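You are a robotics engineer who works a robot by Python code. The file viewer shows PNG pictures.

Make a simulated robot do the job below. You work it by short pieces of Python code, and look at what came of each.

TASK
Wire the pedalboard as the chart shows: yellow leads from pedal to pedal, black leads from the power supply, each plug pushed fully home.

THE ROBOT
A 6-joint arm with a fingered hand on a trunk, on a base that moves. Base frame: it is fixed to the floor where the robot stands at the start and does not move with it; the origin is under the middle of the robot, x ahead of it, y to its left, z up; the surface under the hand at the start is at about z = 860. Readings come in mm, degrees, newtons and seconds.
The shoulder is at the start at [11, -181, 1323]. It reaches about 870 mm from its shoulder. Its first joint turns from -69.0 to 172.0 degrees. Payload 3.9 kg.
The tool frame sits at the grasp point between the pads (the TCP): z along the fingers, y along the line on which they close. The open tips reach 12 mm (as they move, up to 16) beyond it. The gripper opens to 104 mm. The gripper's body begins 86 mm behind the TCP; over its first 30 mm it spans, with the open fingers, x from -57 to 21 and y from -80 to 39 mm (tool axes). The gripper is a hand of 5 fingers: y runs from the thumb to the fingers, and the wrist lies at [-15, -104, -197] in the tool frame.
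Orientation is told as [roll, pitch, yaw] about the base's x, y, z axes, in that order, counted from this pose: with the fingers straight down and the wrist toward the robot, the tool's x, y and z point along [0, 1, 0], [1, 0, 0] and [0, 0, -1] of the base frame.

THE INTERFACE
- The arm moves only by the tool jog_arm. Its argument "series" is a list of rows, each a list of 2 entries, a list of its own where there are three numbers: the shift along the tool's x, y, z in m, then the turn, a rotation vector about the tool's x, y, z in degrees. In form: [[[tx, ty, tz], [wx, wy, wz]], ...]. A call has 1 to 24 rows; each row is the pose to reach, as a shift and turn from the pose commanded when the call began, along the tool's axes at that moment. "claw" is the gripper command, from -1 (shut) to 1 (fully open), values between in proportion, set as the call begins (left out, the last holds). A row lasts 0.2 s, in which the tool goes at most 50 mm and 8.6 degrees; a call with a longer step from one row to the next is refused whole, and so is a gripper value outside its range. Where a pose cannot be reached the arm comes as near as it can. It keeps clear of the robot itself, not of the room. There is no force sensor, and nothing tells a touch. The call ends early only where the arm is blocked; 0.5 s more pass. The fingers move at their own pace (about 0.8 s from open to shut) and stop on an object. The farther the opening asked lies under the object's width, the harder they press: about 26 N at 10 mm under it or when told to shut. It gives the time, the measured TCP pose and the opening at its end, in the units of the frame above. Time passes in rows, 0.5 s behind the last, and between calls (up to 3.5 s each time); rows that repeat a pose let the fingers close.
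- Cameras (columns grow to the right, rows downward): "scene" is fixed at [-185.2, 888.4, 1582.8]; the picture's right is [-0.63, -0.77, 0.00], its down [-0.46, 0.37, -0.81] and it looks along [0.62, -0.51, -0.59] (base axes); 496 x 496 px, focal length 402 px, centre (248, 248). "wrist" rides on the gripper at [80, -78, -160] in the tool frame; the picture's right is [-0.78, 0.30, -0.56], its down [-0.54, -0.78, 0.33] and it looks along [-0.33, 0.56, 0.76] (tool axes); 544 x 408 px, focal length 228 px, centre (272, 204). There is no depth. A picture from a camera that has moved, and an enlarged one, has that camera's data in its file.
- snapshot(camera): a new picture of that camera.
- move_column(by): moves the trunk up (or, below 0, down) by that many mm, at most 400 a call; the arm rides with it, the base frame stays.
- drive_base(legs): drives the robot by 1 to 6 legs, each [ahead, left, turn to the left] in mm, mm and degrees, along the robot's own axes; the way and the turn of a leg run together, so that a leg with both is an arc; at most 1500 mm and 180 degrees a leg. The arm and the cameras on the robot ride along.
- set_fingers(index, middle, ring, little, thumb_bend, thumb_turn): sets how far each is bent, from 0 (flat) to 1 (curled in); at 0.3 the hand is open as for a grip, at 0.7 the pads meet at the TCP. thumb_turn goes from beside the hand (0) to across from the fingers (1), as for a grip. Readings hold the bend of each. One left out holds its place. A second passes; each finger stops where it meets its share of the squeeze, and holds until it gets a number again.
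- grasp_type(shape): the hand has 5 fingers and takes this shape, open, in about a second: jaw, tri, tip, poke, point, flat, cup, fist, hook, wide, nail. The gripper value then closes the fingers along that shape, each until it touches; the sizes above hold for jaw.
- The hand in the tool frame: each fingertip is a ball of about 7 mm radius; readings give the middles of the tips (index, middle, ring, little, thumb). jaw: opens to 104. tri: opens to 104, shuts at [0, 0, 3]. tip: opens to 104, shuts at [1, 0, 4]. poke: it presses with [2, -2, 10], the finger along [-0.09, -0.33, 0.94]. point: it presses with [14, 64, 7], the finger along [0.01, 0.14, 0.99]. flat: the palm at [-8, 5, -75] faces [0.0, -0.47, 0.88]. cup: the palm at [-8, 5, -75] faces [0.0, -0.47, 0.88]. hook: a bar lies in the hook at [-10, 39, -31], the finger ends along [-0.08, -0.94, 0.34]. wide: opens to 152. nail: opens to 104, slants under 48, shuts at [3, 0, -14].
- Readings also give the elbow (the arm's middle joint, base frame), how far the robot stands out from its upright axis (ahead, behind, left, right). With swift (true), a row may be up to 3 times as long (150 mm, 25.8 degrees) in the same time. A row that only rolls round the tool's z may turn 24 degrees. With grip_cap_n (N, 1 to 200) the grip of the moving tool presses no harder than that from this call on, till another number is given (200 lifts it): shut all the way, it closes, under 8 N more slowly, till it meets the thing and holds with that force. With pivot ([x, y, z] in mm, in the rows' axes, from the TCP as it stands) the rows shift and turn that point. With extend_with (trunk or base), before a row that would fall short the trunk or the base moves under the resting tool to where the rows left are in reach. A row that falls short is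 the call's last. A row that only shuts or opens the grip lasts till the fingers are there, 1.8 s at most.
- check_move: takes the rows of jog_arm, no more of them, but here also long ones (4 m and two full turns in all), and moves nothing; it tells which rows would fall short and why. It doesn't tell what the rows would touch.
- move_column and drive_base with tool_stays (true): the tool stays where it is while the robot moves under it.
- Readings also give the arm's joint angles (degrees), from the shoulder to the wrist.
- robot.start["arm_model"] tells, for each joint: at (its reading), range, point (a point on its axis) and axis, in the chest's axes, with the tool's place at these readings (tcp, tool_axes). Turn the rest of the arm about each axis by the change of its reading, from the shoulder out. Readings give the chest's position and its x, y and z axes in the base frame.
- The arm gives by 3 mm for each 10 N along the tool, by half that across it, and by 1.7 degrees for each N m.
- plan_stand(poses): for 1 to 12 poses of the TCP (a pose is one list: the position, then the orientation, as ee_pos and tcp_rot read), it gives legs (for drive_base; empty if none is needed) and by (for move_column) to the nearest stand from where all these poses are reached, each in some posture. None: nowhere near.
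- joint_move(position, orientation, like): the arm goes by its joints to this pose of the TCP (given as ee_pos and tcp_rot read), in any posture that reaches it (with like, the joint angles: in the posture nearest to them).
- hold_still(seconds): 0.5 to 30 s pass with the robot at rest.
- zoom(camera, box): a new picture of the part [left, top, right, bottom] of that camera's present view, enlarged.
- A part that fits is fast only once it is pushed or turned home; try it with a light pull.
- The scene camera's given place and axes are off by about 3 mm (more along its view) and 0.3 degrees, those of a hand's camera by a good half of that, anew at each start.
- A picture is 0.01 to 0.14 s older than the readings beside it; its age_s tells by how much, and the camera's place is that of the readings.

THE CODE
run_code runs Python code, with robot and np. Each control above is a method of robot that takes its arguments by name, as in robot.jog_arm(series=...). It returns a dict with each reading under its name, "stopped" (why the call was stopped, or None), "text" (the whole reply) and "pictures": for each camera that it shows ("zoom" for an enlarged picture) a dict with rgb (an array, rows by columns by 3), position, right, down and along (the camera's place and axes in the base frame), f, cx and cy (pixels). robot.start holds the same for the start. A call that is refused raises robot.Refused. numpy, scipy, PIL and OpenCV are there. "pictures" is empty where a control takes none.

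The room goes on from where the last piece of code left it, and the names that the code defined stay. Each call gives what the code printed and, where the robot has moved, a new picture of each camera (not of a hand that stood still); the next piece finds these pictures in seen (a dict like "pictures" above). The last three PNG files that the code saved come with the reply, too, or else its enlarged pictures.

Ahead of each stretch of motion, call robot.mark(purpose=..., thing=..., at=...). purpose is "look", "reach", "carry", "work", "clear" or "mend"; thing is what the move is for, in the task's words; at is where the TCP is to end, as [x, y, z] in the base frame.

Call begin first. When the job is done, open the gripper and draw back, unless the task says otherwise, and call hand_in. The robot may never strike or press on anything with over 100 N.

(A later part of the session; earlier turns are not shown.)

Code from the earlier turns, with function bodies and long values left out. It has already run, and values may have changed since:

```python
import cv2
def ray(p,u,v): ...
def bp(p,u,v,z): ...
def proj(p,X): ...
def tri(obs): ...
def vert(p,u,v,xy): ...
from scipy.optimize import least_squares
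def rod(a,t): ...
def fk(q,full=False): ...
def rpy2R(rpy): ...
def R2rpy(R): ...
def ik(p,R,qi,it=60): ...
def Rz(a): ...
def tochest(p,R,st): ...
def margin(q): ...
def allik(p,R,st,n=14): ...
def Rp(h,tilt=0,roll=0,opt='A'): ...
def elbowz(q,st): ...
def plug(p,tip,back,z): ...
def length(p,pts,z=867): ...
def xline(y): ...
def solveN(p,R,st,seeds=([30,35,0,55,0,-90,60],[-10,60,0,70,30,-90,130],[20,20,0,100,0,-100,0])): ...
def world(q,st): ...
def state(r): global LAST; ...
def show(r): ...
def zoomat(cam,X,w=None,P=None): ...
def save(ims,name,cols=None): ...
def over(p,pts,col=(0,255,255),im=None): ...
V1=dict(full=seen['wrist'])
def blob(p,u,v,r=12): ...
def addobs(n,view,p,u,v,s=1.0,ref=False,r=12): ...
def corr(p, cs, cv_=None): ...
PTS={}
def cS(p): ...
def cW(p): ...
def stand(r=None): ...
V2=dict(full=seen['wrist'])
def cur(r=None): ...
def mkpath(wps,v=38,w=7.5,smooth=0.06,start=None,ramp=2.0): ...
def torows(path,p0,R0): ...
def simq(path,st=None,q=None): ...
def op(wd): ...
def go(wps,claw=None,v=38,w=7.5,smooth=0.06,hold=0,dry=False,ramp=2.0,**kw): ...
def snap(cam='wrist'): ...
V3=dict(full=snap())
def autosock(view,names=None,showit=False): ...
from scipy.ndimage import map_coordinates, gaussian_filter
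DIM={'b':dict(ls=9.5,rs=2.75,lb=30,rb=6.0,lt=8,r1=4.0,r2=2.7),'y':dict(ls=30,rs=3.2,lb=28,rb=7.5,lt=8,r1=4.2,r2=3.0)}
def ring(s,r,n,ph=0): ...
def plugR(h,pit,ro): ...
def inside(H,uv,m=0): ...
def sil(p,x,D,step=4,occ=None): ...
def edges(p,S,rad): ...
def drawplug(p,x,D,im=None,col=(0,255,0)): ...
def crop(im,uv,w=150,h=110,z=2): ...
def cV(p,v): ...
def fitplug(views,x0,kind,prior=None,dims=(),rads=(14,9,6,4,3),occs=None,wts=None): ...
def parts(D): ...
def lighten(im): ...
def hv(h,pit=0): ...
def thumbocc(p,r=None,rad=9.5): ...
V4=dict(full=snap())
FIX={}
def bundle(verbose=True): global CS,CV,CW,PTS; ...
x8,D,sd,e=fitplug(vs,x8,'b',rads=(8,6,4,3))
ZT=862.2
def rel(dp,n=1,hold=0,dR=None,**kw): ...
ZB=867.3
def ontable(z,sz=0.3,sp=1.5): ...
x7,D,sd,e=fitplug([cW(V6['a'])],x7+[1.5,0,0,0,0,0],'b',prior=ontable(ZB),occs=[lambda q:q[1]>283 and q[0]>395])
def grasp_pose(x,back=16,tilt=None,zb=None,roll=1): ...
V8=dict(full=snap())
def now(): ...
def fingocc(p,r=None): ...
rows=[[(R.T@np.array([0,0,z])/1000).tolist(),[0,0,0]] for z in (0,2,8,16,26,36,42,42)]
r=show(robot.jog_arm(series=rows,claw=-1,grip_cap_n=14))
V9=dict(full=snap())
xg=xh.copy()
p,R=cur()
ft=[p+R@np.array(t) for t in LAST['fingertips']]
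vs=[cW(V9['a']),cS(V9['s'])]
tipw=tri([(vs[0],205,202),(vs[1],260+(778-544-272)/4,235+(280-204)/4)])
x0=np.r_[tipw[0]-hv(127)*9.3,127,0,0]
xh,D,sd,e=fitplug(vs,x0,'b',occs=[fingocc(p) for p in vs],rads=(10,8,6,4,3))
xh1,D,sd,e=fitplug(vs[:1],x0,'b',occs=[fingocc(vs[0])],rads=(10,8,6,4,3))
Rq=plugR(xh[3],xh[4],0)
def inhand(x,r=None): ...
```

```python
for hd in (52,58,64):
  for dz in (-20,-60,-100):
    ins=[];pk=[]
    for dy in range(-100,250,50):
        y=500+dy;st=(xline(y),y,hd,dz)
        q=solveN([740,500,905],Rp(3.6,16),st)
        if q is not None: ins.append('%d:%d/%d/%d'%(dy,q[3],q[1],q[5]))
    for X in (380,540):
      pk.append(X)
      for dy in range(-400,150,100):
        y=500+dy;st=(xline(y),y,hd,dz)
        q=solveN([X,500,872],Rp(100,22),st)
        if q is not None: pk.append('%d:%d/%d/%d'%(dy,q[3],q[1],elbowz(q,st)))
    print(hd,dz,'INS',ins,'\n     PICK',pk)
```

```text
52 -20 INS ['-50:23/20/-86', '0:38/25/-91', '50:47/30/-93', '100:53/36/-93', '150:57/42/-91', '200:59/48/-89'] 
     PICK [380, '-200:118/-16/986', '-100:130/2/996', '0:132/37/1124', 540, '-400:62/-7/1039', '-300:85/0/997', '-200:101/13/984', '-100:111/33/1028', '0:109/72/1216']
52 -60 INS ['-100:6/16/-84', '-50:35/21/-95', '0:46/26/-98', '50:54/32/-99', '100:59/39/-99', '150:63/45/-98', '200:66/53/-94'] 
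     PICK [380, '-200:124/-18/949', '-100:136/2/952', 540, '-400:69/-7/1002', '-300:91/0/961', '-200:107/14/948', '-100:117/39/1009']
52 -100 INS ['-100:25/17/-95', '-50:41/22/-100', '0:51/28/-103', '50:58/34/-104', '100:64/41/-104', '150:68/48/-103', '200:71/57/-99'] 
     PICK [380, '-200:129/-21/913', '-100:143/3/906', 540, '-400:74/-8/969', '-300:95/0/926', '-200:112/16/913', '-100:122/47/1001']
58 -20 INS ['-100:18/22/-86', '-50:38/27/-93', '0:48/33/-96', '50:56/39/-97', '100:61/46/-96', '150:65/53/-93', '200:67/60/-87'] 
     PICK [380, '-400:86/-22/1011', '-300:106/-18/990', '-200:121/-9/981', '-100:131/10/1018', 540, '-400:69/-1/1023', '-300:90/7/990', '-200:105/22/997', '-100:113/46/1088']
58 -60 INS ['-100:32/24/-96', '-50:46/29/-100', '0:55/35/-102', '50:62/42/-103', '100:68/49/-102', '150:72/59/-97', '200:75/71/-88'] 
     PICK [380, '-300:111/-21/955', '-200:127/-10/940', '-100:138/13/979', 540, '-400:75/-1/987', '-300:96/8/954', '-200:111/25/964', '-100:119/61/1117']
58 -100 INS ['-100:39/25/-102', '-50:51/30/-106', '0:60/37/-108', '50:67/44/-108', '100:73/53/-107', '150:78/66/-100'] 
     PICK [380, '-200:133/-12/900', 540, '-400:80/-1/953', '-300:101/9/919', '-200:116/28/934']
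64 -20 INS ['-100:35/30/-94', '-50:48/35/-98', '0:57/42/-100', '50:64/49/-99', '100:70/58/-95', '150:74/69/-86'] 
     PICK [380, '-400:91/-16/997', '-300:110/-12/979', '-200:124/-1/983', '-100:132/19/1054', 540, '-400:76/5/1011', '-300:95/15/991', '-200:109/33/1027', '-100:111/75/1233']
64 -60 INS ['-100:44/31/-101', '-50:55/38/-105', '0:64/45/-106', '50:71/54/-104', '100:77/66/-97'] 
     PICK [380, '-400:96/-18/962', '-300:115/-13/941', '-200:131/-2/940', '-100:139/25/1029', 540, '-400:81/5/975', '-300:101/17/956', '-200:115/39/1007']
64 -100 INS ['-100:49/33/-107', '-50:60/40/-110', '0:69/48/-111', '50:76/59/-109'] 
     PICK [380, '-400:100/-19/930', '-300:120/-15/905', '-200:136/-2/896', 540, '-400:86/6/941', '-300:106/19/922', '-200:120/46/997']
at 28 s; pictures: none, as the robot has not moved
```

```python
IH=inhand(xh)
def tool_for(IH,S,h,pit=0,roll=0):
    # tool pose that puts the plug's shoulder at S, its axis at heading h and pitch pit; roll = tilt of the pinch line
    a=IH[1]/np.linalg.norm(IH[1]);y=np.array([0,-1.,0]);y=y-a*(a@y);y/=np.linalg.norm(y)
    R=plugR(h,pit,roll)@np.array([a,y,np.cross(a,y)])
    return np.array(S,float)-R@IH[0],R
def basesim(p,R,st0,st1,q=None,n=8):
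    q=np.array(LAST['joint angles'] if q is None else q);o=[]
    for s in np.linspace(0,1,n):
        st=np.array(st0)*(1-s)+np.array(st1)*s;q,e=ik(*tochest(p,R,st),q,100);o.append(np.r_[q,e*200])
    return np.array(o)
HB=3.6
S=PTS['REVERB DC'];print(S)
st1=(xline(375),375,60,0)
for h,pt in ((60,(630,330,945)),(45,(640,320,945))):
    p1,R1=tool_for(IH,pt,h)
    Q=simq(mkpath([(p1,R1)]));print(Q[-1]);print(basesim(p1,R1,stand(),st1,Q[-1,:7]))
print(solveN(*tool_for(IH,S,HB),st1))
```

```text
[770.2 356.4 901.9]
[ 49.6 -15.1   0.   37.1 -47.5 -71.9  99.1   0. ]
[[ 49.6 -15.1   0.   37.1 -47.5 -71.9  99.1   0. ]
 [ 38.6  -9.8   0.   59.1 -42.7 -77.8  89.4   0. ]
 [ 30.2  -2.7   0.   74.7 -36.3 -82.7  84.3   0. ]
 [ 21.9   6.4   0.   87.4 -28.  -87.4  83.2   0. ]
 [ 12.1  18.5   0.   98.4 -17.1 -91.2  87.4   0. ]
 [ -2.1  35.7   0.  108.1  -2.4 -91.7 100.2   0. ]
 [-33.9  72.7   0.  116.9  19.  -77.4 137.8  11.7]
 [-45.4  71.2   0.  122.9  22.6 -78.5 144.2 145.3]]
[ 60.9 -14.9   0.   14.9 -49.  -74.8 120.5   0. ]
[[  60.9  -14.9    0.    14.9  -49.   -74.8  120.5    0. ]
 [  44.2  -10.     0.    48.2  -46.4  -83.7  105.8    0. ]
 [  34.7   -3.5    0.    66.1  -41.4  -88.6   98.9    0. ]
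 [  26.3    4.9    0.    80.   -34.2  -93.2   96.     0. ]
 [  17.    15.6    0.    91.7  -24.1  -97.6   97.7    0. ]
 [   4.7   30.2    0.   102.2   -9.8 -100.3  106.4    0. ]
 [ -17.4   55.5    0.   112.3   12.8  -95.2  130.3    0. ]
 [ -24.    54.8    0.   117.5   20.5 -103.8  136.1   88.8]]
[ 30.4  36.7   0.   46.7  -7.7 -94.8 132.8]
at 28 s; pictures: none, as the robot has not moved
```

```python
st1=(xline(360),360,60,0)
res=[]
for X in (600,630,660):
  for Y in (280,320,360):
    for h in (40,70,100):
      for z in (915,):
        p1,R1=tool_for(IH,(X,Y,z),h)
        q,e=ik(*tochest(p1,R1,stand()),LAST['joint angles'],100)
        if e>1e-3: continue
        B=basesim(p1,R1,stand(),st1,q,6)
        if B[:,7].max()<1: print(X,Y,h,B[0,:7],B[-1,:7])
```

```text
at 28 s; pictures: none, as the robot has not moved
```

```python
def leg_to(x,y,h,st=None):
    x0,y0,h0,_=st or stand();d=Rz(-h0)@np.array([x-x0,y-y0,0]);th=np.radians(h-h0)
    if abs(th)>1e-3:
        A=np.array([[np.sin(th),-(1-np.cos(th))],[1-np.cos(th),np.sin(th)]])/th;d=np.linalg.solve(A,d[:2])
    return [float(d[0]),float(d[1]),float(h-h0)]
p,R=cur()
print(basesim(p,R,stand(),(xline(115),115,60,0),n=4))
r=show(robot.drive_base(legs=[leg_to(xline(115),115,60)],tool_stays=True))
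print(r['text'])
```

```text
[[ 20.8   1.8   0.   89.9  17.3 -72.2  12.3   0. ]
 [ 10.1  17.3   0.  101.   26.9 -70.   22.2   0. ]
 [ -6.4  38.3   0.  109.6  36.2 -57.6  38.1   0. ]
 [-46.   77.8   0.  109.    9.2 -18.3 102.    0. ]]
t 31.3 stopped None pos [541.6, 228.6, 911.0] rot [22.2, 0.8, 35.2] w 4.1 q [-26.2, 57.9, 0.0, 113.6, 33.5, -38.4, 60.5] base [-4.5, 104.2, 58.0] trunk [-425.0, 32.0]
time: 31.3
ee_pos: [541.6, 228.6, 911.0]
tcp_rot: [22.2, 0.8, 35.2]
width: 4.1
shape: tip
bend: [0.66, 1.0, 1.0, 1.0, 0.68, 1.0]
fingertips: [[0.5, 8.2, 4.1], [-7.5, -2.4, -58.5], [-25.1, -3.9, -65.4], [-36.8, -5.9, -71.4], [-0.4, -11.4, 2.6]]
joint angles: [-26.2, 57.9, 0.0, 113.6, 33.5, -38.4, 60.5]
elbow: [367.9, -174.9, 1151.6]
trunk travel left (down, up): [-425.0, 32.0]
robot x, y, heading: [-4.5, 104.2, 58.0]
stands out: [426.0, 313.0, 291.0, 543.0]
chest position: [-13.6, 77.1, 1327.7]
chest axes: [[0.5296, 0.8482, -0.0037], [-0.8482, 0.5296, 0.0034], [0.0048, 0.0014, 1.0]]
cut short: leg 1
at 31 s; pictures: scene, wrist
```

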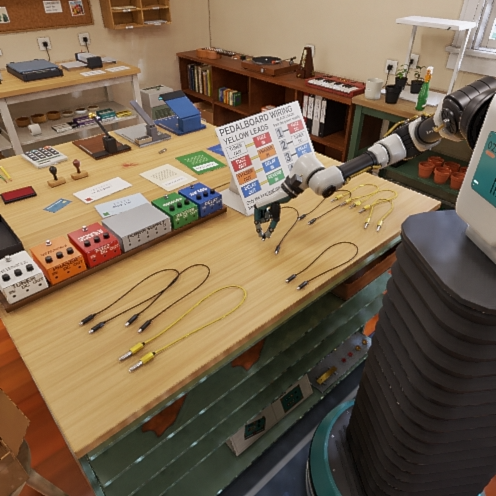

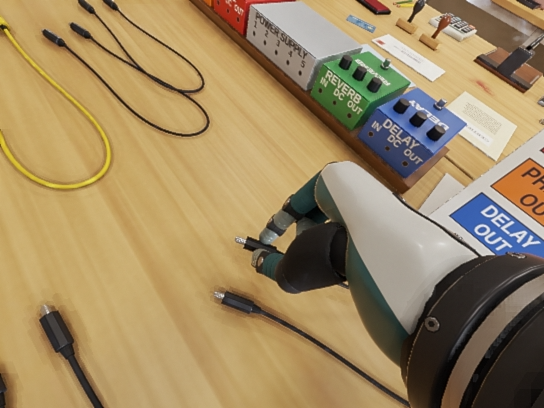

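```python
r=show(robot.drive_base(legs=[leg_to(xline(365),365,59)]))
S=PTS['REVERB DC'];n_=hv(HB)
p2,R2=tool_for(IH,S-n_*(9.7+22)+[0,0,2],HB)
p,R=cur()
pm,Rm=tool_for(IH,S-n_*95+[0,20,22],HB+22)
print(simq(mkpath([(pm,Rm),(p2,R2)]))[[0,4,8,12,16,-1]])
r=go([(pm,Rm),(p2,R2)],hold=1)
def look(X,sc=True):
    V=dict(full=snap());V['S']=snap('scene');V['r']=LAST
    V['a']=zoomat('wrist',X,92)
    if sc: V['s']=zoomat('scene',X,83)
    return V
def held(IH,r=None):
    p,R=cur(r);d=R@IH[1];d/=np.linalg.norm(d)
    return np.r_[p+R@IH[0],np.degrees(np.arctan2(d[1],d[0])),np.degrees(np.arcsin(d[2])),0]
xg=held(IH);print(xg)
V10=look(xg[:3]+n_*10)
save([over(cW(V10['a']),PTS.values(),im=drawplug(cW(V10['a']),xg,D)),lighten(crop(over(cS(V10['s']),PTS.values(),im=drawplug(cS(V10['s']),xg,D)),(248,248),136,102,2))],'v.png',2)
```

```text
t 33.9 stopped None pos [527.1, 501.3, 911.7] rot [22.1, 0.9, 36.4] w 3.1 q [-26.0, 57.7, 0.0, 113.7, 33.5, -38.6, 60.4] base [-12.1, 363.9, 58.9] trunk [-425.0, 32.0]
[[ -26.7   57.8    0.   114.5   31.6  -39.5   63.7    0. ]
 [ -29.7   57.6    0.   115.7   11.9  -53.1   98.8    0. ]
 [ -20.7   49.5    0.   113.6    6.3  -77.4  113.1    0. ]
 [  -7.    42.5    0.   103.5    2.5  -98.   123.6    0. ]
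 [  14.8   36.4    0.    74.7   -3.6 -105.5  132.8    0. ]
 [  23.2   34.8    0.    61.3   -6.4 -103.4  135.4    0. ]]
t 38.4 stopped None pos [721.6, 355.8, 910.2] rot [17.4, 0.4, -90.7] w 0.3 q [23.7, 35.0, 0.0, 60.4, -6.3, -102.6, 135.5] base [-12.1, 363.8, 58.9] trunk [-425.0, 32.0]
tips [1.1, 4.6, 4.1] [0.2, -7.5, 3.3]
[739.9 357.7 902.6   3.7  -0.1   0. ]
at 38 s; pictures: scene, wrist, v.png
```

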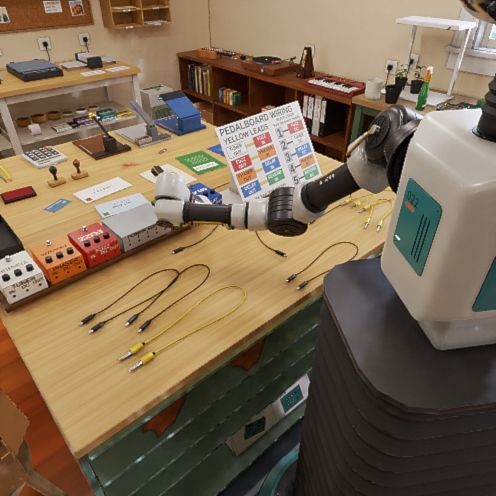

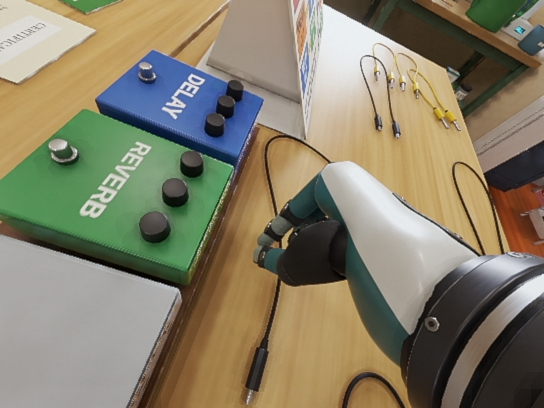

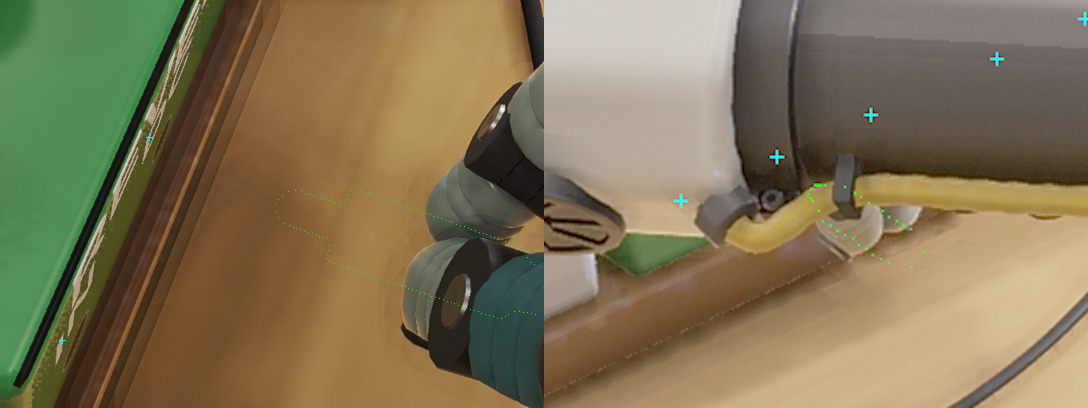

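```python
def find(kind,tip,back,P=None,z=None,occ=None,w=92,name=None):
    P=P or seen['wrist'];z=z or (ZB if kind=='b' else ZY);D=DIM[kind]
    a,b,h,l=plug(cW(P),tip,back,z);d=(a-b)/l;S=(a+b)/2+d*((D['lb']+D['lt']-D['ls'])/2)
    Lp=np.linalg.norm(np.array(tip)-back)
    zz=cW(zoomat('wrist',((tip[0]+back[0])/2,(tip[1]+back[1])/2),max(92,Lp*1.55),P))
    x,D,sd,e=fitplug([zz],np.r_[S,h,0,0],kind,prior=ontable(z),occs=[occ or fingocc(zz)],rads=(22,16,12,8,6,4,3))
    print(name or kind,x,'len',round(l,1),'err',e);return x,drawplug(zz,x,D)
xa,im=find('b',(247,405),(266,339));save([im],'v.png')
GN=np.array([2.5,-1,-14])
for roll in (0,25,-25):
 for hd in (60,70,80):
  for dz in (0,-50):
    ins=[]
    for dy in range(-150,250,50):
        y=500+dy;st=(xline(y),y,hd,dz);R=Rp(3.6,0,roll)
        q=solveN(np.array([747,500,902])-R@[2.5,-1,-9],R,st)
        if q is not None: ins.append('%d:%d/%d/%d'%(dy,q[3],q[1],q[5]))
    print(roll,hd,dz,ins)
```

```text
b [687.9 453.3 867.3  89.4  -0.5  -6.2] len 45.8 err [0.43]
0 60 0 ['100:11/42/-81', '150:22/46/-84', '200:21/50/-80']
0 60 -50 ['50:30/40/-97', '100:38/46/-98', '150:42/51/-97', '200:43/57/-94']
0 70 0 ['0:21/45/-90', '50:36/50/-94', '100:42/56/-93', '150:45/61/-89', '200:44/65/-82']
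0 70 -50 ['-50:27/43/-99', '0:41/49/-104', '50:50/57/-104', '100:56/65/-99', '150:60/75/-88']
0 80 0 ['-50:31/52/-96', '0:45/60/-96', '50:53/68/-89', '100:56/75/-78', '150:56/80/-66', '200:51/79/-61']
0 80 -50 ['-100:32/51/-103', '-50:49/60/-106', '0:60/72/-98']
25 60 0 ['-50:22/38/-84', '0:35/44/-89', '50:41/49/-89', '100:42/54/-86', '150:39/58/-83', '200:28/60/-78']
25 60 -50 ['-100:26/35/-92', '-50:40/41/-97', '0:48/47/-98', '50:52/54/-97', '100:54/61/-93', '150:53/67/-87', '200:48/71/-82']
25 70 0 ['-100:37/47/-90', '-50:48/54/-91', '0:54/61/-86', '50:56/68/-79', '100:55/75/-70', '150:51/78/-64', '200:42/76/-63']
25 70 -50 ['-150:37/44/-97', '-100:50/51/-99', '-50:58/60/-96', '0:64/71/-87']
25 80 0 ['-150:44/56/-90', '-100:54/65/-84', '-50:60/76/-71']
25 80 -50 ['-150:56/64/-95', '-100:64/79/-79']
-25 60 0 []
-25 60 -50 []
-25 70 0 []
-25 70 -50 ['100:18/47/-95', '150:29/51/-97', '200:34/56/-95']
-25 80 0 []
-25 80 -50 ['50:29/54/-103', '100:41/60/-104', '150:48/66/-99', '200:50/71/-91']
at 38 s; pictures: v.png
```

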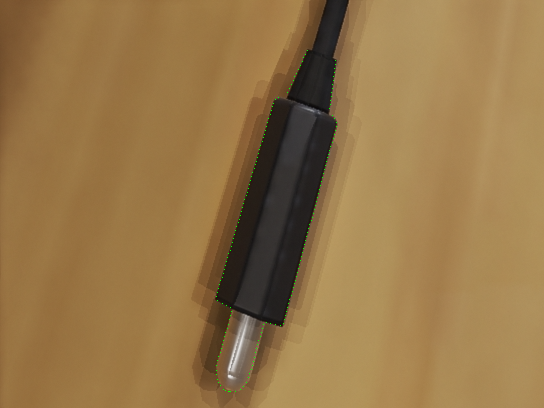

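```python
def nail_pose(x,back=17,zb=None):
    R=Rp(x[3],0,0);c=x[:3]-hv(x[3],x[4])*back;c[2]=ZT+8.0 if zb is None else zb
    return c-R@GN,R
for dz in (0,-40):
  for X,h in ((345,97),(480,110),(560,102),(688,89)):
    pk=[]
    for dy in range(-400,150,50):
        y=500+dy;st=(xline(y),y,59,dz)
        q=solveN(*nail_pose(np.array([X,517,867,h,0,0.])),st)
        if q is not None: pk.append('%d:%d/%d/%d/%d'%(dy,q[3],q[1],q[5],elbowz(q,st)))
    print(dz,X,pk)
pg,Rg=nail_pose(xa)
for dz in (0,-40):
    st=stand()[:3]+(dz,);R=Rp(3.6,0,25)
    print(solveN(pg,Rg,st),solveN(PTS['REVERB DC']-n_*14-R@[2.5,-1,-9],R,st))
xb,im=find('b',(0,0),(1,1)) if 0 else (None,None)
zoomat('scene',(272,245),83);
```

```text
0 345 ['-200:108/-22/-70/1017', '-150:115/-18/-70/1015', '-100:122/-13/-70/1019', '-50:127/-5/-70/1032', '0:130/4/-67/1063', '50:132/18/-63/1120']
0 480 ['-400:60/-8/-64/1053', '-350:73/-6/-67/1028', '-300:84/-2/-70/1010', '-250:94/1/-72/999', '-200:102/6/-73/995', '-150:109/14/-73/1002', '-100:114/23/-70/1027', '-50:118/36/-64/1079', '0:119/54/-54/1171']
0 560 ['-400:41/-1/-59/1093', '-350:58/1/-65/1056', '-300:71/4/-68/1032', '-250:81/9/-71/1017', '-200:90/14/-72/1011', '-150:97/21/-72/1017', '-100:102/30/-70/1039', '-50:107/42/-64/1084', '0:108/57/-54/1163']
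0 688 ['-300:25/12/-53/1130', '-250:46/16/-60/1085', '-200:58/20/-64/1063', '-150:67/26/-66/1054', '-100:74/33/-66/1057', '-50:80/40/-64/1074', '0:83/48/-59/1105', '50:85/58/-50/1152', '100:85/69/-38/1214']
-40 345 ['-150:122/-21/-76/979', '-100:128/-15/-76/978', '-50:134/-6/-76/989', '0:138/5/-74/1023', '50:139/24/-69/1102']
-40 480 ['-400:67/-9/-70/1016', '-350:80/-6/-74/991', '-300:90/-3/-77/973', '-250:100/1/-79/961', '-200:108/7/-80/957', '-150:115/16/-80/965', '-100:121/28/-77/998', '-50:125/47/-68/1081']
-40 560 ['-400:50/-1/-66/1050', '-350:65/1/-71/1017', '-300:77/4/-75/994', '-250:87/9/-78/980', '-200:96/16/-79/975', '-150:103/24/-79/983', '-100:109/35/-76/1014', '-50:113/51/-68/1086']
-40 688 ['-300:39/12/-63/1077', '-250:54/17/-68/1043', '-200:66/22/-71/1025', '-150:74/28/-73/1019', '-100:81/36/-72/1027', '-50:87/45/-69/1052', '0:90/56/-62/1102', '50:92/75/-46/1200']
[  4.   36.9   0.   80.6   5.  -66.2  61.7] [ 36.8  43.8   0.   38.7  22.8 -90.4 112.9]
[  2.8  41.2   0.   87.4   9.  -72.1  62.8] [ 33.9  46.9   0.   48.7  26.6 -97.9 115.4]
at 38 s; pictures: 134_zoom.png
```

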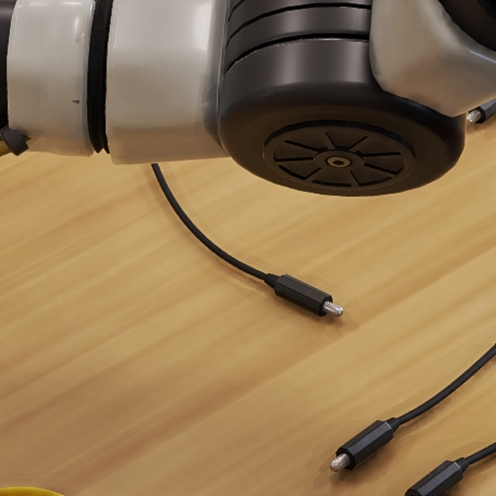

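```python
robot.mark(purpose='mend',thing='dropped black lead plug',at=pg.tolist())
r=show(robot.grasp_type(shape='nail'))
p,R=cur()
r=go([(np.array([680,400,915.]),Rp(45,8,0)),(pg+[0,0,22],Rg)],claw=op(21),hold=2,grip_cap_n=5)
print(r['fingertips'])
V11=look(xa[:3]-hv(xa[3])*8)
p,R=cur();ft=[p+R@np.array(t) for t in LAST['fingertips']]
save([over(cW(V11['a']),ft,im=drawplug(cW(V11['a']),xa,D)),lighten(crop(over(cS(V11['s']),ft),(248,230),136,102,2))],'v.png',2)
```

```text
t 39.3 stopped None pos [721.6, 355.7, 910.2] rot [17.4, 0.2, -90.6] w 96.4 q [23.7, 35.0, 0.0, 60.5, -6.3, -102.6, 135.5] base [-12.1, 363.9, 58.9] trunk [-425.0, 32.0]
t 43.1 stopped None pos [688.8, 432.6, 878.4] rot [0.1, -0.3, -0.7] w 21.2 q [2.7, 39.9, 0.0, 84.5, 7.1, -68.9, 63.1] base [-12.1, 363.9, 58.9] trunk [-425.0, 32.0]
tips [2.2, 18.2, -14.3] [2.3, -17.5, -15.6]
[[2.2, 18.2, -14.3], [-8.7, -3.8, -46.3], [-24.2, -7.0, -54.8], [-36.6, -9.1, -61.4], [2.3, -17.5, -15.6]]
at 43 s; pictures: scene, wrist, v.png
```

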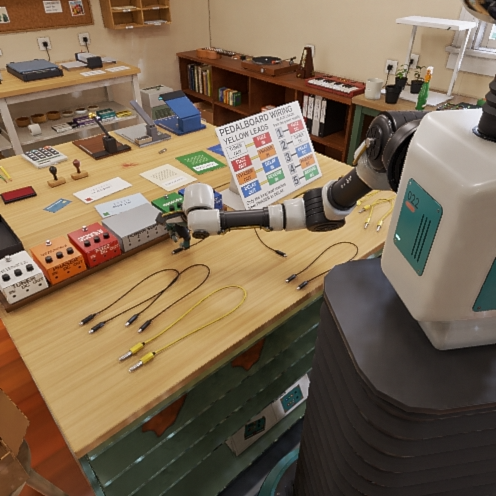

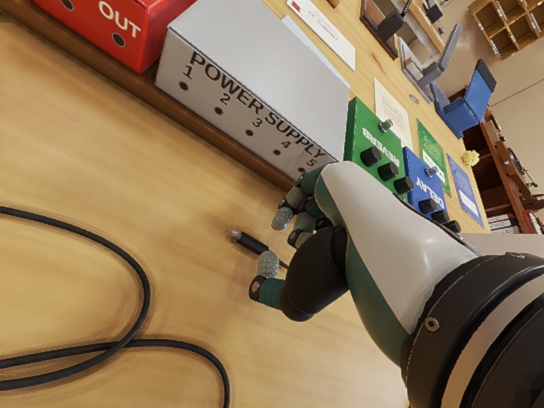

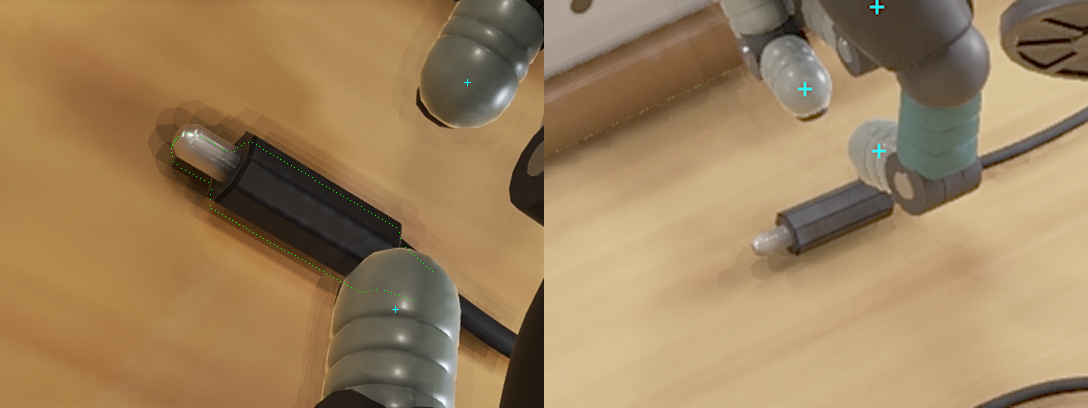

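```python
ims=autosock('V11',['FUZZ DC','FUZZ OUT','1','2','3','4','5']);save(ims,'v1.png',8)
FIX['i11']=ft[0];FIX['t11']=ft[4]
addobs('i11','V11',V11['a'],468,79,2.5);addobs('t11','V11',V11['a'],397,311,3)
addobs('i11','S',V11['s'],248-136+(803-544)/2,230-102+92/2,1.5)
LN=bundle(True)
for n in FIX: print(n,PTS[n]-FIX[n])
vs=[cV(V11['a'],'V11'),cS(V11['s'])]
xa,D,sd,e=fitplug(vs,xa+[1,0,0,0,0,0],'b',occs=[lambda q:q[1]>240 and q[0]>340,lambda q:q[0]>268],prior=lambda x:[x[4]/1.],rads=(12,8,6,4,3));print(xa,sd,e)
save([drawplug(vs[0],xa,D),lighten(crop(drawplug(vs[1],xa,D),(258,230),68,51,4))],'v.png',2)
```

```text
skip 5
CS [-1.27 -0.05  2.34 -0.16  0.04 -0.09] CW [-0.49 -0.55 -2.46 -0.11  0.2   0.08] +- [0.35 0.4  0.69 0.07 0.06 0.06] line [761.32 -62.23 901.87] +- [0.55 1.34 0.58] heading 3.56 rms 0.31
{'V0': array([ 0.01,  0.  ,  0.02, -0.  ,  0.01, -0.02]), 'V1': array([-0.04, -0.04,  0.21, -0.03,  0.01,  0.07]), 'V11': array([ 0.09,  0.  , -0.06,  0.01,  0.02, -0.02]), 'V2': array([ 0.22, -0.06,  0.07,  0.02,  0.09,  0.06]), 'V3': array([-0.21,  0.13, -0.35,  0.02, -0.1 ,  0.01]), 'V4': array([ 0.02, -0.07,  0.02, -0.03,  0.01, -0.09])}
outliers []
i4 [0.1 0.  0.2]
t4 [-0.1  0.1 -0.2]
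i3 [ 0.  -0.   0.1]
t3 [-0.1  0.1 -0.2]
i11 [0.2 0.1 0. ]
t11 [-0.1 -0.1  0. ]
[688.9 453.7 867.8  89.4  -0.   -7.2] [0.2 0.1 0.4 0.4 0.7 2.7] [0.25, 0.63]
at 43 s; pictures: v1.png, v.png
```

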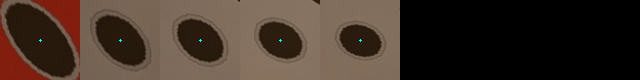

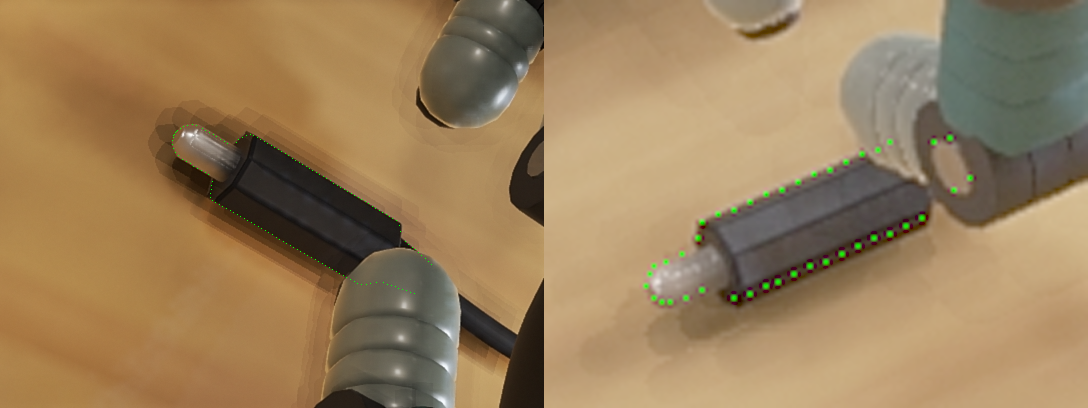

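```python
ZT=862.6;ZB=867.7
GN=np.array([2.3,0.0,-15])
pg,Rg=nail_pose(xa,back=17)
r=go([(pg+[0,0,-1.8],Rg)],v=9)
print('err',cur()[0]-pg)
r=rel([0,0,0],1,hold=2,claw=-1,grip_cap_n=5)
V12=look(xa[:3]-hv(xa[3])*8)
p,R=cur();ft=[p+R@np.array(t) for t in LAST['fingertips']];print(ft[0],ft[4])
save([over(cW(V12['a']),ft,im=drawplug(cW(V12['a']),xa,D)),lighten(crop(over(cS(V12['s']),ft),(258,238),68,51,4))],'v.png',2)
```

```text
t 44.4 stopped None pos [689.2, 434.5, 854.4] rot [-0.2, 0.2, -0.6] w 21.2 q [4.6, 37.0, 0.0, 79.4, 4.7, -65.8, 61.6] base [-12.1, 363.9, 58.9] trunk [-425.0, 32.0]
tips [2.2, 18.2, -14.3] [2.3, -17.5, -15.6]
err [ 0.5  0.1 -1.2]
t 46.4 stopped None pos [688.6, 434.9, 854.5] rot [-0.2, 0.1, -0.6] w 6.1 q [4.5, 37.0, 0.0, 79.5, 4.7, -65.8, 61.7] base [-12.1, 363.9, 58.9] trunk [-425.0, 32.0]
tips [3.4, 9.9, -13.1] [3.4, -13.0, -14.6]
[698.6 438.2 867.6] [675.7 438.5 869.1]
at 46 s; pictures: scene, wrist, v.png
```

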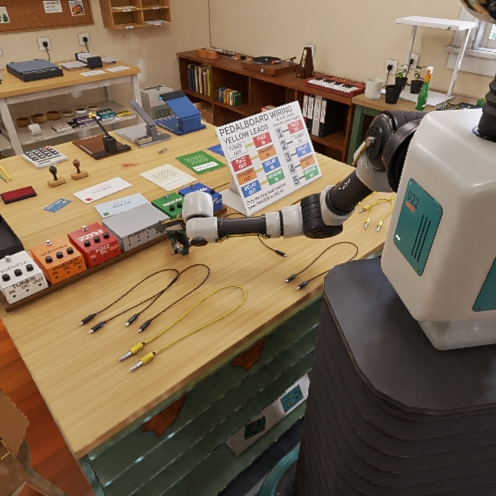

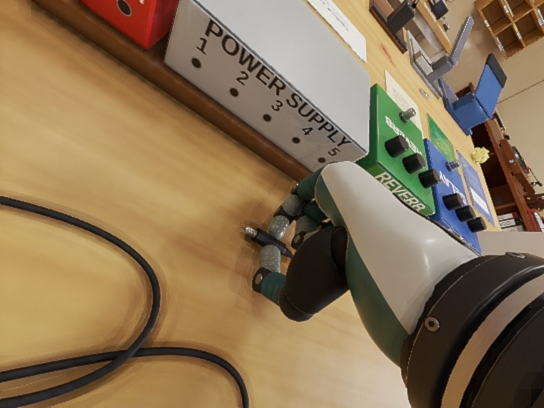

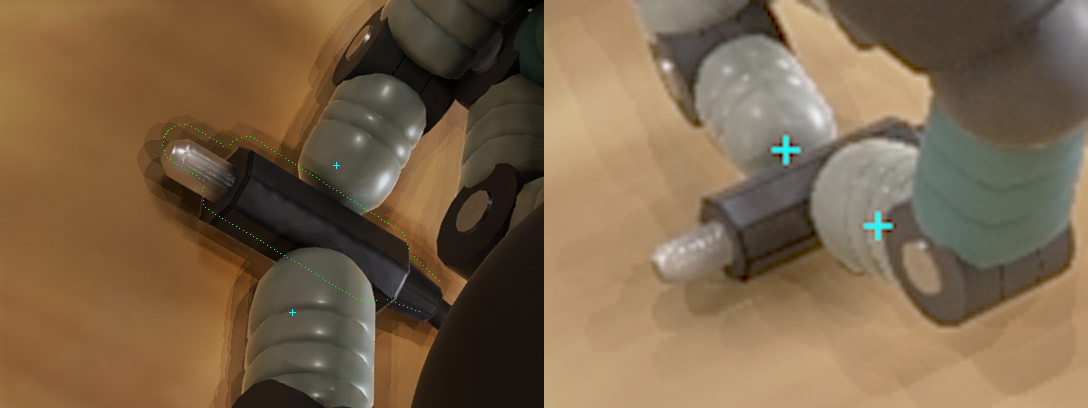

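```python
robot.mark(purpose='carry',thing='black lead plug',at=[752,356,893])
p,R=cur()
rows=[[(R.T@np.array([0,0,z])/1000).tolist(),[0,0,0]] for z in (4,12,20,28,36,44,48)]
r=show(robot.jog_arm(series=rows));print(r['fingertips'])
xg=xa.copy();xg[2]+=cur()[0][2]-p[2];xg[0]-=2
V13=look(xg[:3]-hv(xg[3])*8)
p,R=cur();ft=[p+R@np.array(t) for t in LAST['fingertips']]
def fingocc(p,r=None):
    r=r or LAST;P,R=cur(r);t=np.array(r['fingertips'][4]);i=np.array(r['fingertips'][0])
    if r['shape']=='nail':
        pts=[(t+s*np.array([0,-1,0]),8.8) for s in np.arange(0,24,2.5)]+[(i+s*np.array([0,1,-.1]),8.0) for s in np.arange(0,20,2.5)]+[(t+[0,-22,-s],11+s*.1) for s in np.arange(0,50,4)]
    else:
        pts=[(t+s*np.array([0,-.55,-.83]),8.6 if s<10 else 10.0+s*.08) for s in np.arange(0,60,2.5)]+[(i+s*np.array([0.05,.45,-.89]),7.6 if s<10 else 9.5) for s in np.arange(0,22,2.5)]
    pts+=[(np.array([-6,-45,-70.]),24),(np.array([-6,-42,-55.]),17)]
    C=np.array([P+R@a for a,_ in pts]);uv=proj(p,C);rr=np.array([b for _,b in pts])*p['f']/((C-p['position'])@p['along'])
    return lambda q:(np.linalg.norm(uv-q,axis=1)<rr).any()
vs=[cW(V13['a']),cS(V13['s'])]
xh,D,sd,e=fitplug(vs,xg,'b',occs=[fingocc(p) for p in vs],rads=(18,12,8,6,4,3));print(xh,sd,e)
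xh1,D,sd,e=fitplug(vs[:1],xg,'b',occs=[fingocc(vs[0])],rads=(18,12,8,6,4,3));print(xh1,sd,e)
Rq=plugR(xh[3],xh[4],0);print('tips in plug frame',Rq.T@(ft[0]-xh[:3]),Rq.T@(ft[4]-xh[:3]))
with np.printoptions(precision=3): print(inhand(xh),inhand(xh1))
save([over(vs[0],ft,im=drawplug(vs[0],xh,D)),lighten(crop(over(vs[1],ft,im=drawplug(vs[1],xh,D)),(255,240),68,51,4))],'v.png',2)
```

```text
t 48.1 stopped None pos [689.2, 434.3, 902.3] rot [-0.2, 0.1, -0.6] w 6.1 q [3.0, 42.1, 0.0, 87.8, 9.3, -72.8, 63.1] base [-12.1, 363.9, 58.9] trunk [-425.0, 32.0]
[[4.6, 9.0, -12.8], [-9.5, -3.1, -56.7], [-24.8, -4.6, -64.0], [-35.7, -5.5, -69.1], [1.6, -13.3, -15.9]]
[686.4 452.1 914.9  92.2  -0.1  -4.9] [0.3 0.2 0.5 0.4 0.8 3.8] [0.44, 1.62]
[683.4 454.4 920.9  94.3   4.4 -18. ] [1.  0.8 1.9 0.8 1.5 2.9] [0.1]
tips in plug frame [-13.7 -11.4   0.1] [-15.6  11.    3.3]
(array([ 17.739,  -3.01 , -12.681]), array([ 0.999, -0.048, -0.001])) (array([ 20.017,  -6.025, -18.643]), array([ 0.993, -0.086, -0.08 ]))
at 48 s; pictures: scene, wrist, v.png
```

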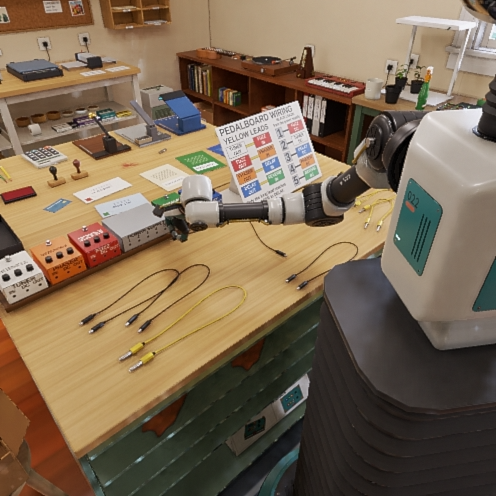

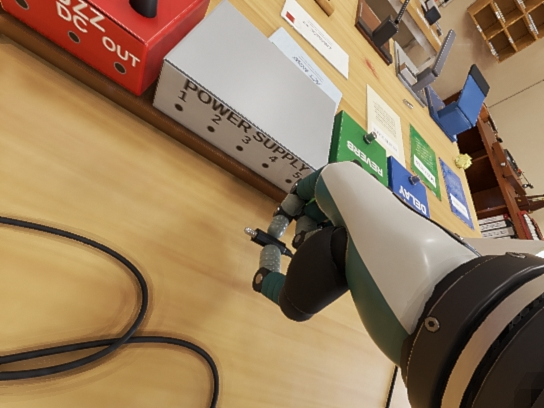

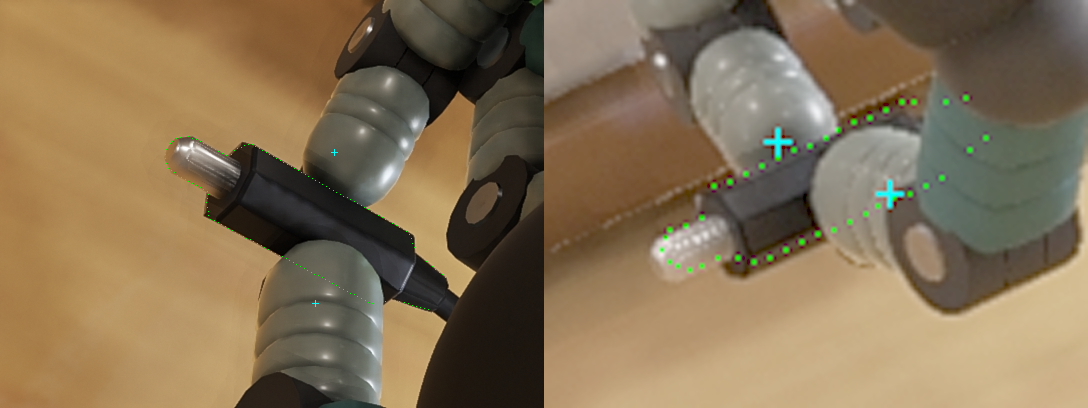

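```python
xh,D,sd,e=fitplug(vs,xh+[0.5,0,-1,0,0,0],'b',occs=[fingocc(p) for p in vs],wts=[1,3],rads=(8,6,4,3));print(xh,sd,e)
IH=inhand(xh)
with np.printoptions(precision=3): print(IH)
ROLL=25
S=PTS['REVERB DC'];n_=hv(HB)
p2,R2=tool_for(IH,S-n_*(9.7+13),HB,0,ROLL)
pm,Rm=tool_for(IH,S-n_*62+[0,8,10],HB+14,0,ROLL-3)
r=go([(pm,Rm),(p2,R2)],hold=1,claw=-1,grip_cap_n=11,w=7)
def ihprior(IH,r=None,sz=0.5,sp=1.0,sy=3,back=15):
    p,R=cur(r);c0=IH[0]-IH[1]*back
    def f(x):
        a=R.T@hv(x[3],x[4]);c=R.T@(x[:3]-p)-a*back
        return [(c[2]-c0[2])/sz*2,np.degrees(a[2]-IH[1][2])/sp*2,(c[1]-c0[1])/sy]
    return f
def rel2sock(x,S):
    Rq=Rz(HB);ls=DIM[KIND]['ls'];t=Rq.T@(x[:3]+hv(x[3],x[4])*ls-S);s=Rq.T@(x[:3]-S)
    print('tip rel socket (along,left,up)',np.round(t,2),'shoulder',np.round(s,2),'dh',round(x[3]-HB,1),'pitch',round(x[4],1));return t,s
KIND='b'
xg=held(IH);V14=look(xg[:3]+n_*3)
w=cW(V14['a']);xh,D,sd,e=fitplug([w],xg,'b',occs=[fingocc(w)],prior=ihprior(IH),rads=(18,12,8,6,4,3));print(xg,xh,e);rel2sock(xh,S)
save([over(w,PTS.values(),im=drawplug(w,xh,D)),lighten(crop(over(cS(V14['s']),PTS.values(),im=drawplug(cS(V14['s']),xh,D)),(248,248),90,68,3))],'v.png',2)
```

```text
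[687.1 451.7 913.5  92.2  -0.4   2.1] [0.1 0.1 0.2 0.4 0.7 2.7] [0.55, 0.49]
(array([ 17.378,  -2.309, -11.254]), array([ 0.999, -0.049,  0.003]))
t 51.8 stopped None pos [729.9, 357.5, 889.6] rot [-1.3, 24.9, -89.5] w 5.4 q [26.7, 46.0, 0.0, 52.4, 30.2, -95.9, 121.7] base [-12.1, 363.9, 58.9] trunk [-425.0, 32.0]
tips [4.6, 9.0, -12.8] [2.6, -11.8, -15.3]
[747.5 355.2 900.4   3.7  -0.1   0. ] [749.  353.9 899.9   4.8   0.3  15.7] [0.56]
tip rel socket (along,left,up) [-11.7  -0.9  -1.9] shoulder [-21.4  -1.1  -2. ] dh 1.2 pitch 0.3
at 52 s; pictures: scene, wrist, v.png
```

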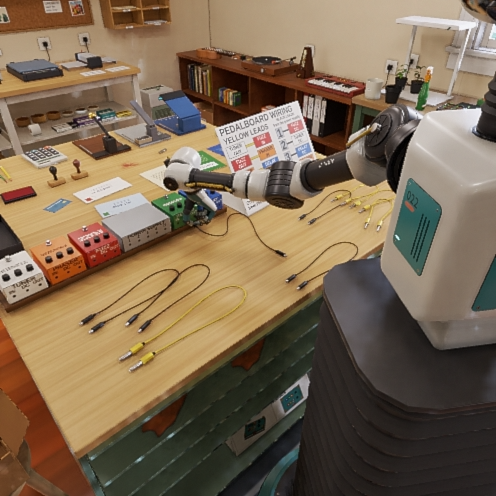

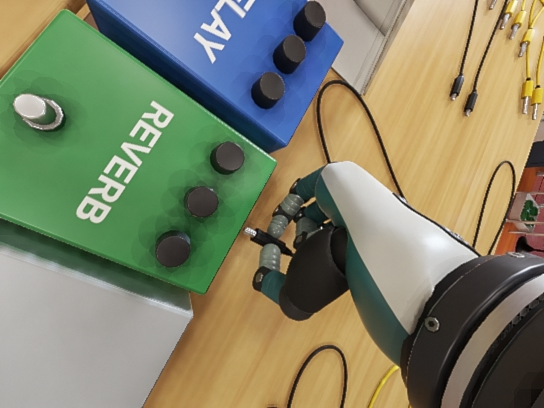

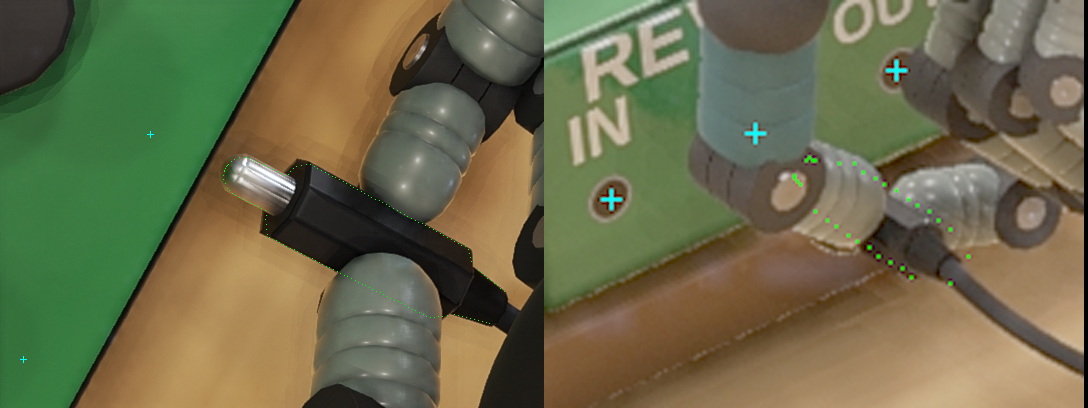

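```python
vs=[cW(V14['a']),cS(V14['s'])]
u0=248-90+(884-544)/3
xh,D,sd,e=fitplug(vs,xh+[0,0,1.5,0,0,0],'b',occs=[fingocc(vs[0]),lambda q:q[0]<u0],wts=[1,3],rads=(12,10,8,6,4,3));print(xh,sd,e);rel2sock(xh,S)
with np.printoptions(precision=3): print(inhand(xh))
save([over(vs[0],PTS.values(),im=drawplug(vs[0],xh,D)),lighten(crop(drawplug(vs[1],xh,D),(275,255),45,34,6))],'v.png',2)
```

```text
[748.5 353.8 898.8   4.9   1.2  15.7] [0.2 0.  0.4 0.1 1.  3.4] [0.59, 0.59]
tip rel socket (along,left,up) [-12.1  -0.8  -2.9] shoulder [-21.8  -1.1  -3.1] dh 1.3 pitch 1.2
(array([ 18.386,  -0.377, -10.339]), array([ 0.997, -0.078, -0.009]))
at 52 s; pictures: v.png
```

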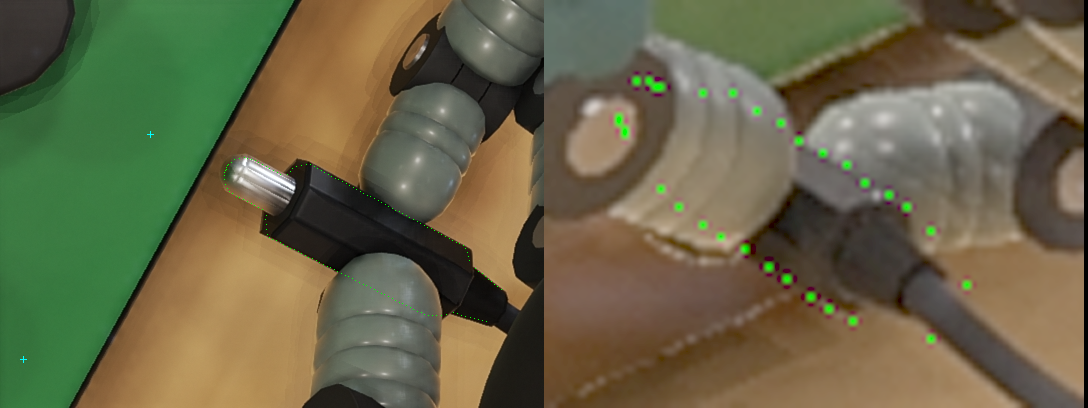

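```python
flat=lambda x:[x[4]/0.2,x[5]/0.5]
occ3=lambda q:q[1]>184 and q[0]>215
sets={'b8':([cV(V1['d'],'V1'),cV(V2['d'],'V2'),cV(V3['d'],'V3'),cV(V4['d'],'V4')],x8,None),
 'b7':([cV(V1['d'],'V1'),cV(V2['d'],'V2'),cV(V3['a'],'V3'),cV(V4['a'],'V4')],np.r_[530.7,241.3,867.6,124.8,0,0],[None,None,occ3,None]),
 'b5':([cV(V1['e'],'V1'),cV(V3['e'],'V3'),cV(V4['e'],'V4')],np.r_[PTS['b5b']+hv(97)*36,97,0,0],None),
 'xa':([cV(V11['a'],'V11'),cS(V11['s'])],xa,[lambda q:q[1]>240 and q[0]>340,lambda q:q[0]>268])}
ims=[]
for n,(vv,x0,oc) in sets.items():
    x0=np.r_[x0[:4],0,0]
    x,D_,sd,e=fitplug(vv,x0,'b',prior=flat,dims=('lb','rb','lt','r1','r2'),occs=oc,rads=(16,12,8,6,4,3,3))
    with np.printoptions(precision=2): print(n,x,{k:round(float(v),2) for k,v in D_.items()},e)
    if n=='b5': ims=[drawplug(p,x,D_) for p in vv[1:]]
save(ims,'v.png',2)
```

```text
b8 [497.91 217.74 868.27 125.43  -0.     0.14] {'ls': 9.7, 'rs': 2.6, 'lb': 27.8, 'rb': 5.57, 'lt': 8.02, 'r1': 3.82, 'r2': 2.63, 'n': 8.0} [0.01, 0.48, 0.04, 0.99]
b7 [530.62 241.11 867.71 125.1   -0.01  -0.07] {'ls': 9.7, 'rs': 2.6, 'lb': 27.94, 'rb': 5.59, 'lt': 8.02, 'r1': 3.83, 'r2': 2.62, 'n': 8.0} [0.01, 0.49, 0.46, 0.49]
b5 [383.87 281.71 867.76  96.35   0.     0.38] {'ls': 9.7, 'rs': 2.6, 'lb': 28.47, 'rb': 5.61, 'lt': 8.01, 'r1': 3.81, 'r2': 2.58, 'n': 8.0} [0.95, 2.0, 0.6]
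xa [689.25 453.46 867.09  89.32   0.     0.01] {'ls': 9.7, 'rs': 2.6, 'lb': 28.61, 'rb': 5.58, 'lt': 8.0, 'r1': 3.9, 'r2': 2.5, 'n': 8.0} [0.11, 0.59]
at 52 s; pictures: v.png
```

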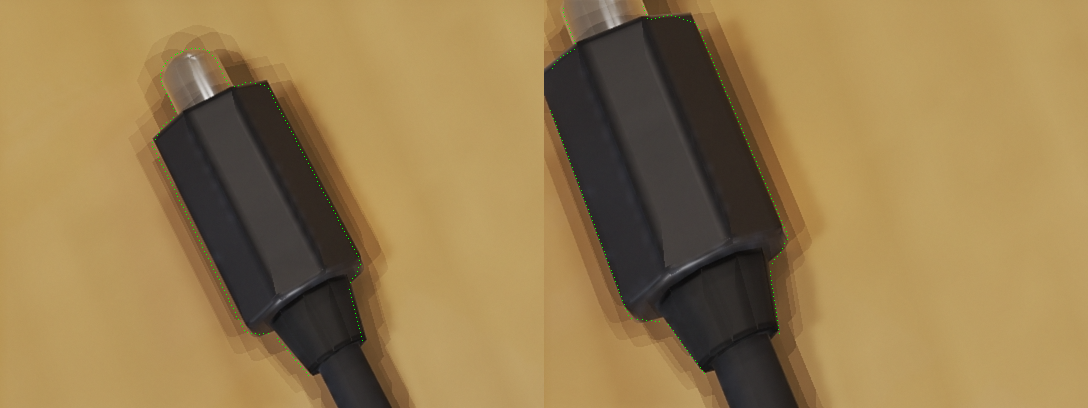

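```python
def feat(p,kind):
    key='F'+kind
    if key not in p:
        lab=cv2.cvtColor(p['rgb'].astype(np.float32)/255,cv2.COLOR_RGB2Lab);rgb=p['rgb'].astype(np.float32)+8
        dark=-np.clip(lab[...,0],12,42)/30
        if kind=='b': body=dark
        else: body=np.clip((rgb[...,1]-rgb[...,2])/(rgb[...,1]+rgb[...,2])+0.8*(rgb[...,1]/rgb[...,0]-.8),0.2,0.75)/0.55
        grey=-np.clip((rgb[...,0]-rgb[...,2])/(rgb[...,0]+rgb[...,2]),0.05,0.35)/0.3
        p[key]=[gaussian_filter(a,0.7) for a in (grey,body,dark)]
    return p[key]
def edges2(p,S,rad,kind):
    F=feat(p,kind);ts=np.arange(-rad-1,rad+1.01,.5);P=S[:,None,4:6]+ts[None,:,None]*S[:,None,6:8]-.5
    v=np.zeros(P.shape[:2])
    for k in range(3):
        m=S[:,0]==k
        if m.any(): v[m]=map_coordinates(F[k],[P[m][...,1],P[m][...,0]],order=1,mode='nearest')
    g=v[:,:-4]-v[:,4:];ts=ts[2:-2];i=(g*(1-0.25*(ts/rad)**2)).argmax(1);n=np.arange(len(i))
    w=np.clip(g-0.6*g[n,i][:,None],0,None)*(np.abs(ts[None]-ts[i][:,None])<2.1)+1e-9
    t=(w*ts).sum(1)/w.sum(1)
    return S[:,4:6]+t[:,None]*S[:,6:8],g[n,i]
def fitplug(views,x0,kind,prior=None,dims=(),rads=(14,9,6,4,3),occs=None,wts=None,ws=0.25,sroll=8):
    D=dict(DIM[kind]);x=np.r_[x0,[D[k] for k in dims]].astype(float);xi=x.copy()
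    sg=np.r_[8,8,8,15,15,sroll,[.7]*len(dims)]
    for rad in rads:
        data=[]
        for vi,p in enumerate(views):
            sc=p['f']/np.linalg.norm(x[:3]-p['position'])/7
            S=sil(p,x,D,3 if sc>.5 else 2,occs[vi] if occs else None)
            if len(S)==0: continue
            E,g=edges2(p,S,max(3,round(2*rad*sc)/2),kind);ok=g>.1
            data.append((p,S[ok],E[ok],(1 if wts is None else wts[vi])*np.clip(g[ok]/.35,0,1)*np.where(S[ok,0]==0,ws,1)))
        def res(x):
            Dn=dict(D);Dn.update(zip(dims,x[6:]));ps=parts(Dn);R=plugR(*x[3:6]);o=[]
            off=np.cumsum([0]+[len(a) for a in ps]);A=np.vstack(ps)
            for p,S,E,w in data:
                k=S[:,0].astype(int);X=A[off[k]+S[:,1].astype(int)]*(1-S[:,3:4])+A[off[k]+S[:,2].astype(int)]*S[:,3:4]
                o.append(((proj(p,x[:3]+X@R.T)-E)*S[:,6:8]).sum(1))
            return o
        for it in range(3):
            W=[d[3]/np.sqrt(1+(e/(0.5*rad))**2)/max(2.0,rad/2) for d,e in zip(data,res(x))]
            s=least_squares(lambda x:np.r_[np.concatenate([w*e for w,e in zip(W,res(x))]),prior(x) if prior else [],(x-xi)/sg],x,x_scale=sg,max_nfev=8);x=s.x
        D.update(zip(dims,x[6:]))
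    sd=np.sqrt(np.diag(np.linalg.pinv(s.jac.T@s.jac)))
    return x[:6],D,sd,[(len(e),round(float(np.median(np.abs(e))),2)) for e in res(x)]
for n,(vv,x0,oc) in sets.items():
    x0=np.r_[x0[:4],0,0]
    for vi,p in enumerate(vv):
        if p['f']/np.linalg.norm(x0[:3]-p['position'])<5: continue
        x,D_,sd,e=fitplug([p],x0,'b',prior=lambda x:[x[4]/.2,x[5]/.5,(x[2]-867.7)/.05],dims=('lb','rb','lt','r1','r2','rs','ls'),occs=[oc[vi]] if oc else None,rads=(16,12,8,6,4,3),ws=.6)
        with np.printoptions(precision=2): print(n,vi,x,{k:round(float(v),2) for k,v in D_.items()},e)
```

```text
b8 2 [497.94 217.8  867.7  125.97  -0.     0.02] {'ls': 9.56, 'rs': 1.34, 'lb': 28.09, 'rb': 5.59, 'lt': 8.03, 'r1': 3.92, 'r2': 2.69, 'n': 8.0} [(212, 0.67)]
b8 3 [497.57 218.23 867.7  125.51   0.01   0.01] {'ls': 9.65, 'rs': 1.33, 'lb': 27.98, 'rb': 5.6, 'lt': 8.04, 'r1': 4.02, 'r2': 2.8, 'n': 8.0} [(245, 0.31)]
b7 2 [530.68 241.07 867.7  125.09   0.     0.  ] {'ls': 9.52, 'rs': 1.95, 'lb': 28.2, 'rb': 5.57, 'lt': 8.0, 'r1': 3.9, 'r2': 2.5, 'n': 8.0} [(105, 0.17)]
b7 3 [530.35 241.47 867.7  125.09   0.     0.01] {'ls': 9.52, 'rs': 1.67, 'lb': 28.03, 'rb': 5.57, 'lt': 8.02, 'r1': 3.86, 'r2': 2.65, 'n': 8.0} [(202, 0.16)]
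b5 1 [384.14 281.57 867.7   96.37   0.02  -0.03] {'ls': 9.35, 'rs': 2.78, 'lb': 28.49, 'rb': 5.58, 'lt': 8.02, 'r1': 3.8, 'r2': 2.61, 'n': 8.0} [(237, 0.13)]
b5 2 [383.74 281.9  867.7   96.42   0.02   0.06] {'ls': 9.7, 'rs': 2.69, 'lb': 28.5, 'rb': 5.59, 'lt': 8.02, 'r1': 3.79, 'r2': 2.6, 'n': 8.0} [(255, 0.24)]
xa 0 [688.07 453.77 867.7   89.08  -0.01  -0.02] {'ls': 9.28, 'rs': 2.78, 'lb': 28.34, 'rb': 6.41, 'lt': 8.0, 'r1': 3.9, 'r2': 2.5, 'n': 8.0} [(142, 0.11)]
at 52 s; pictures: none, as the robot has not moved
```

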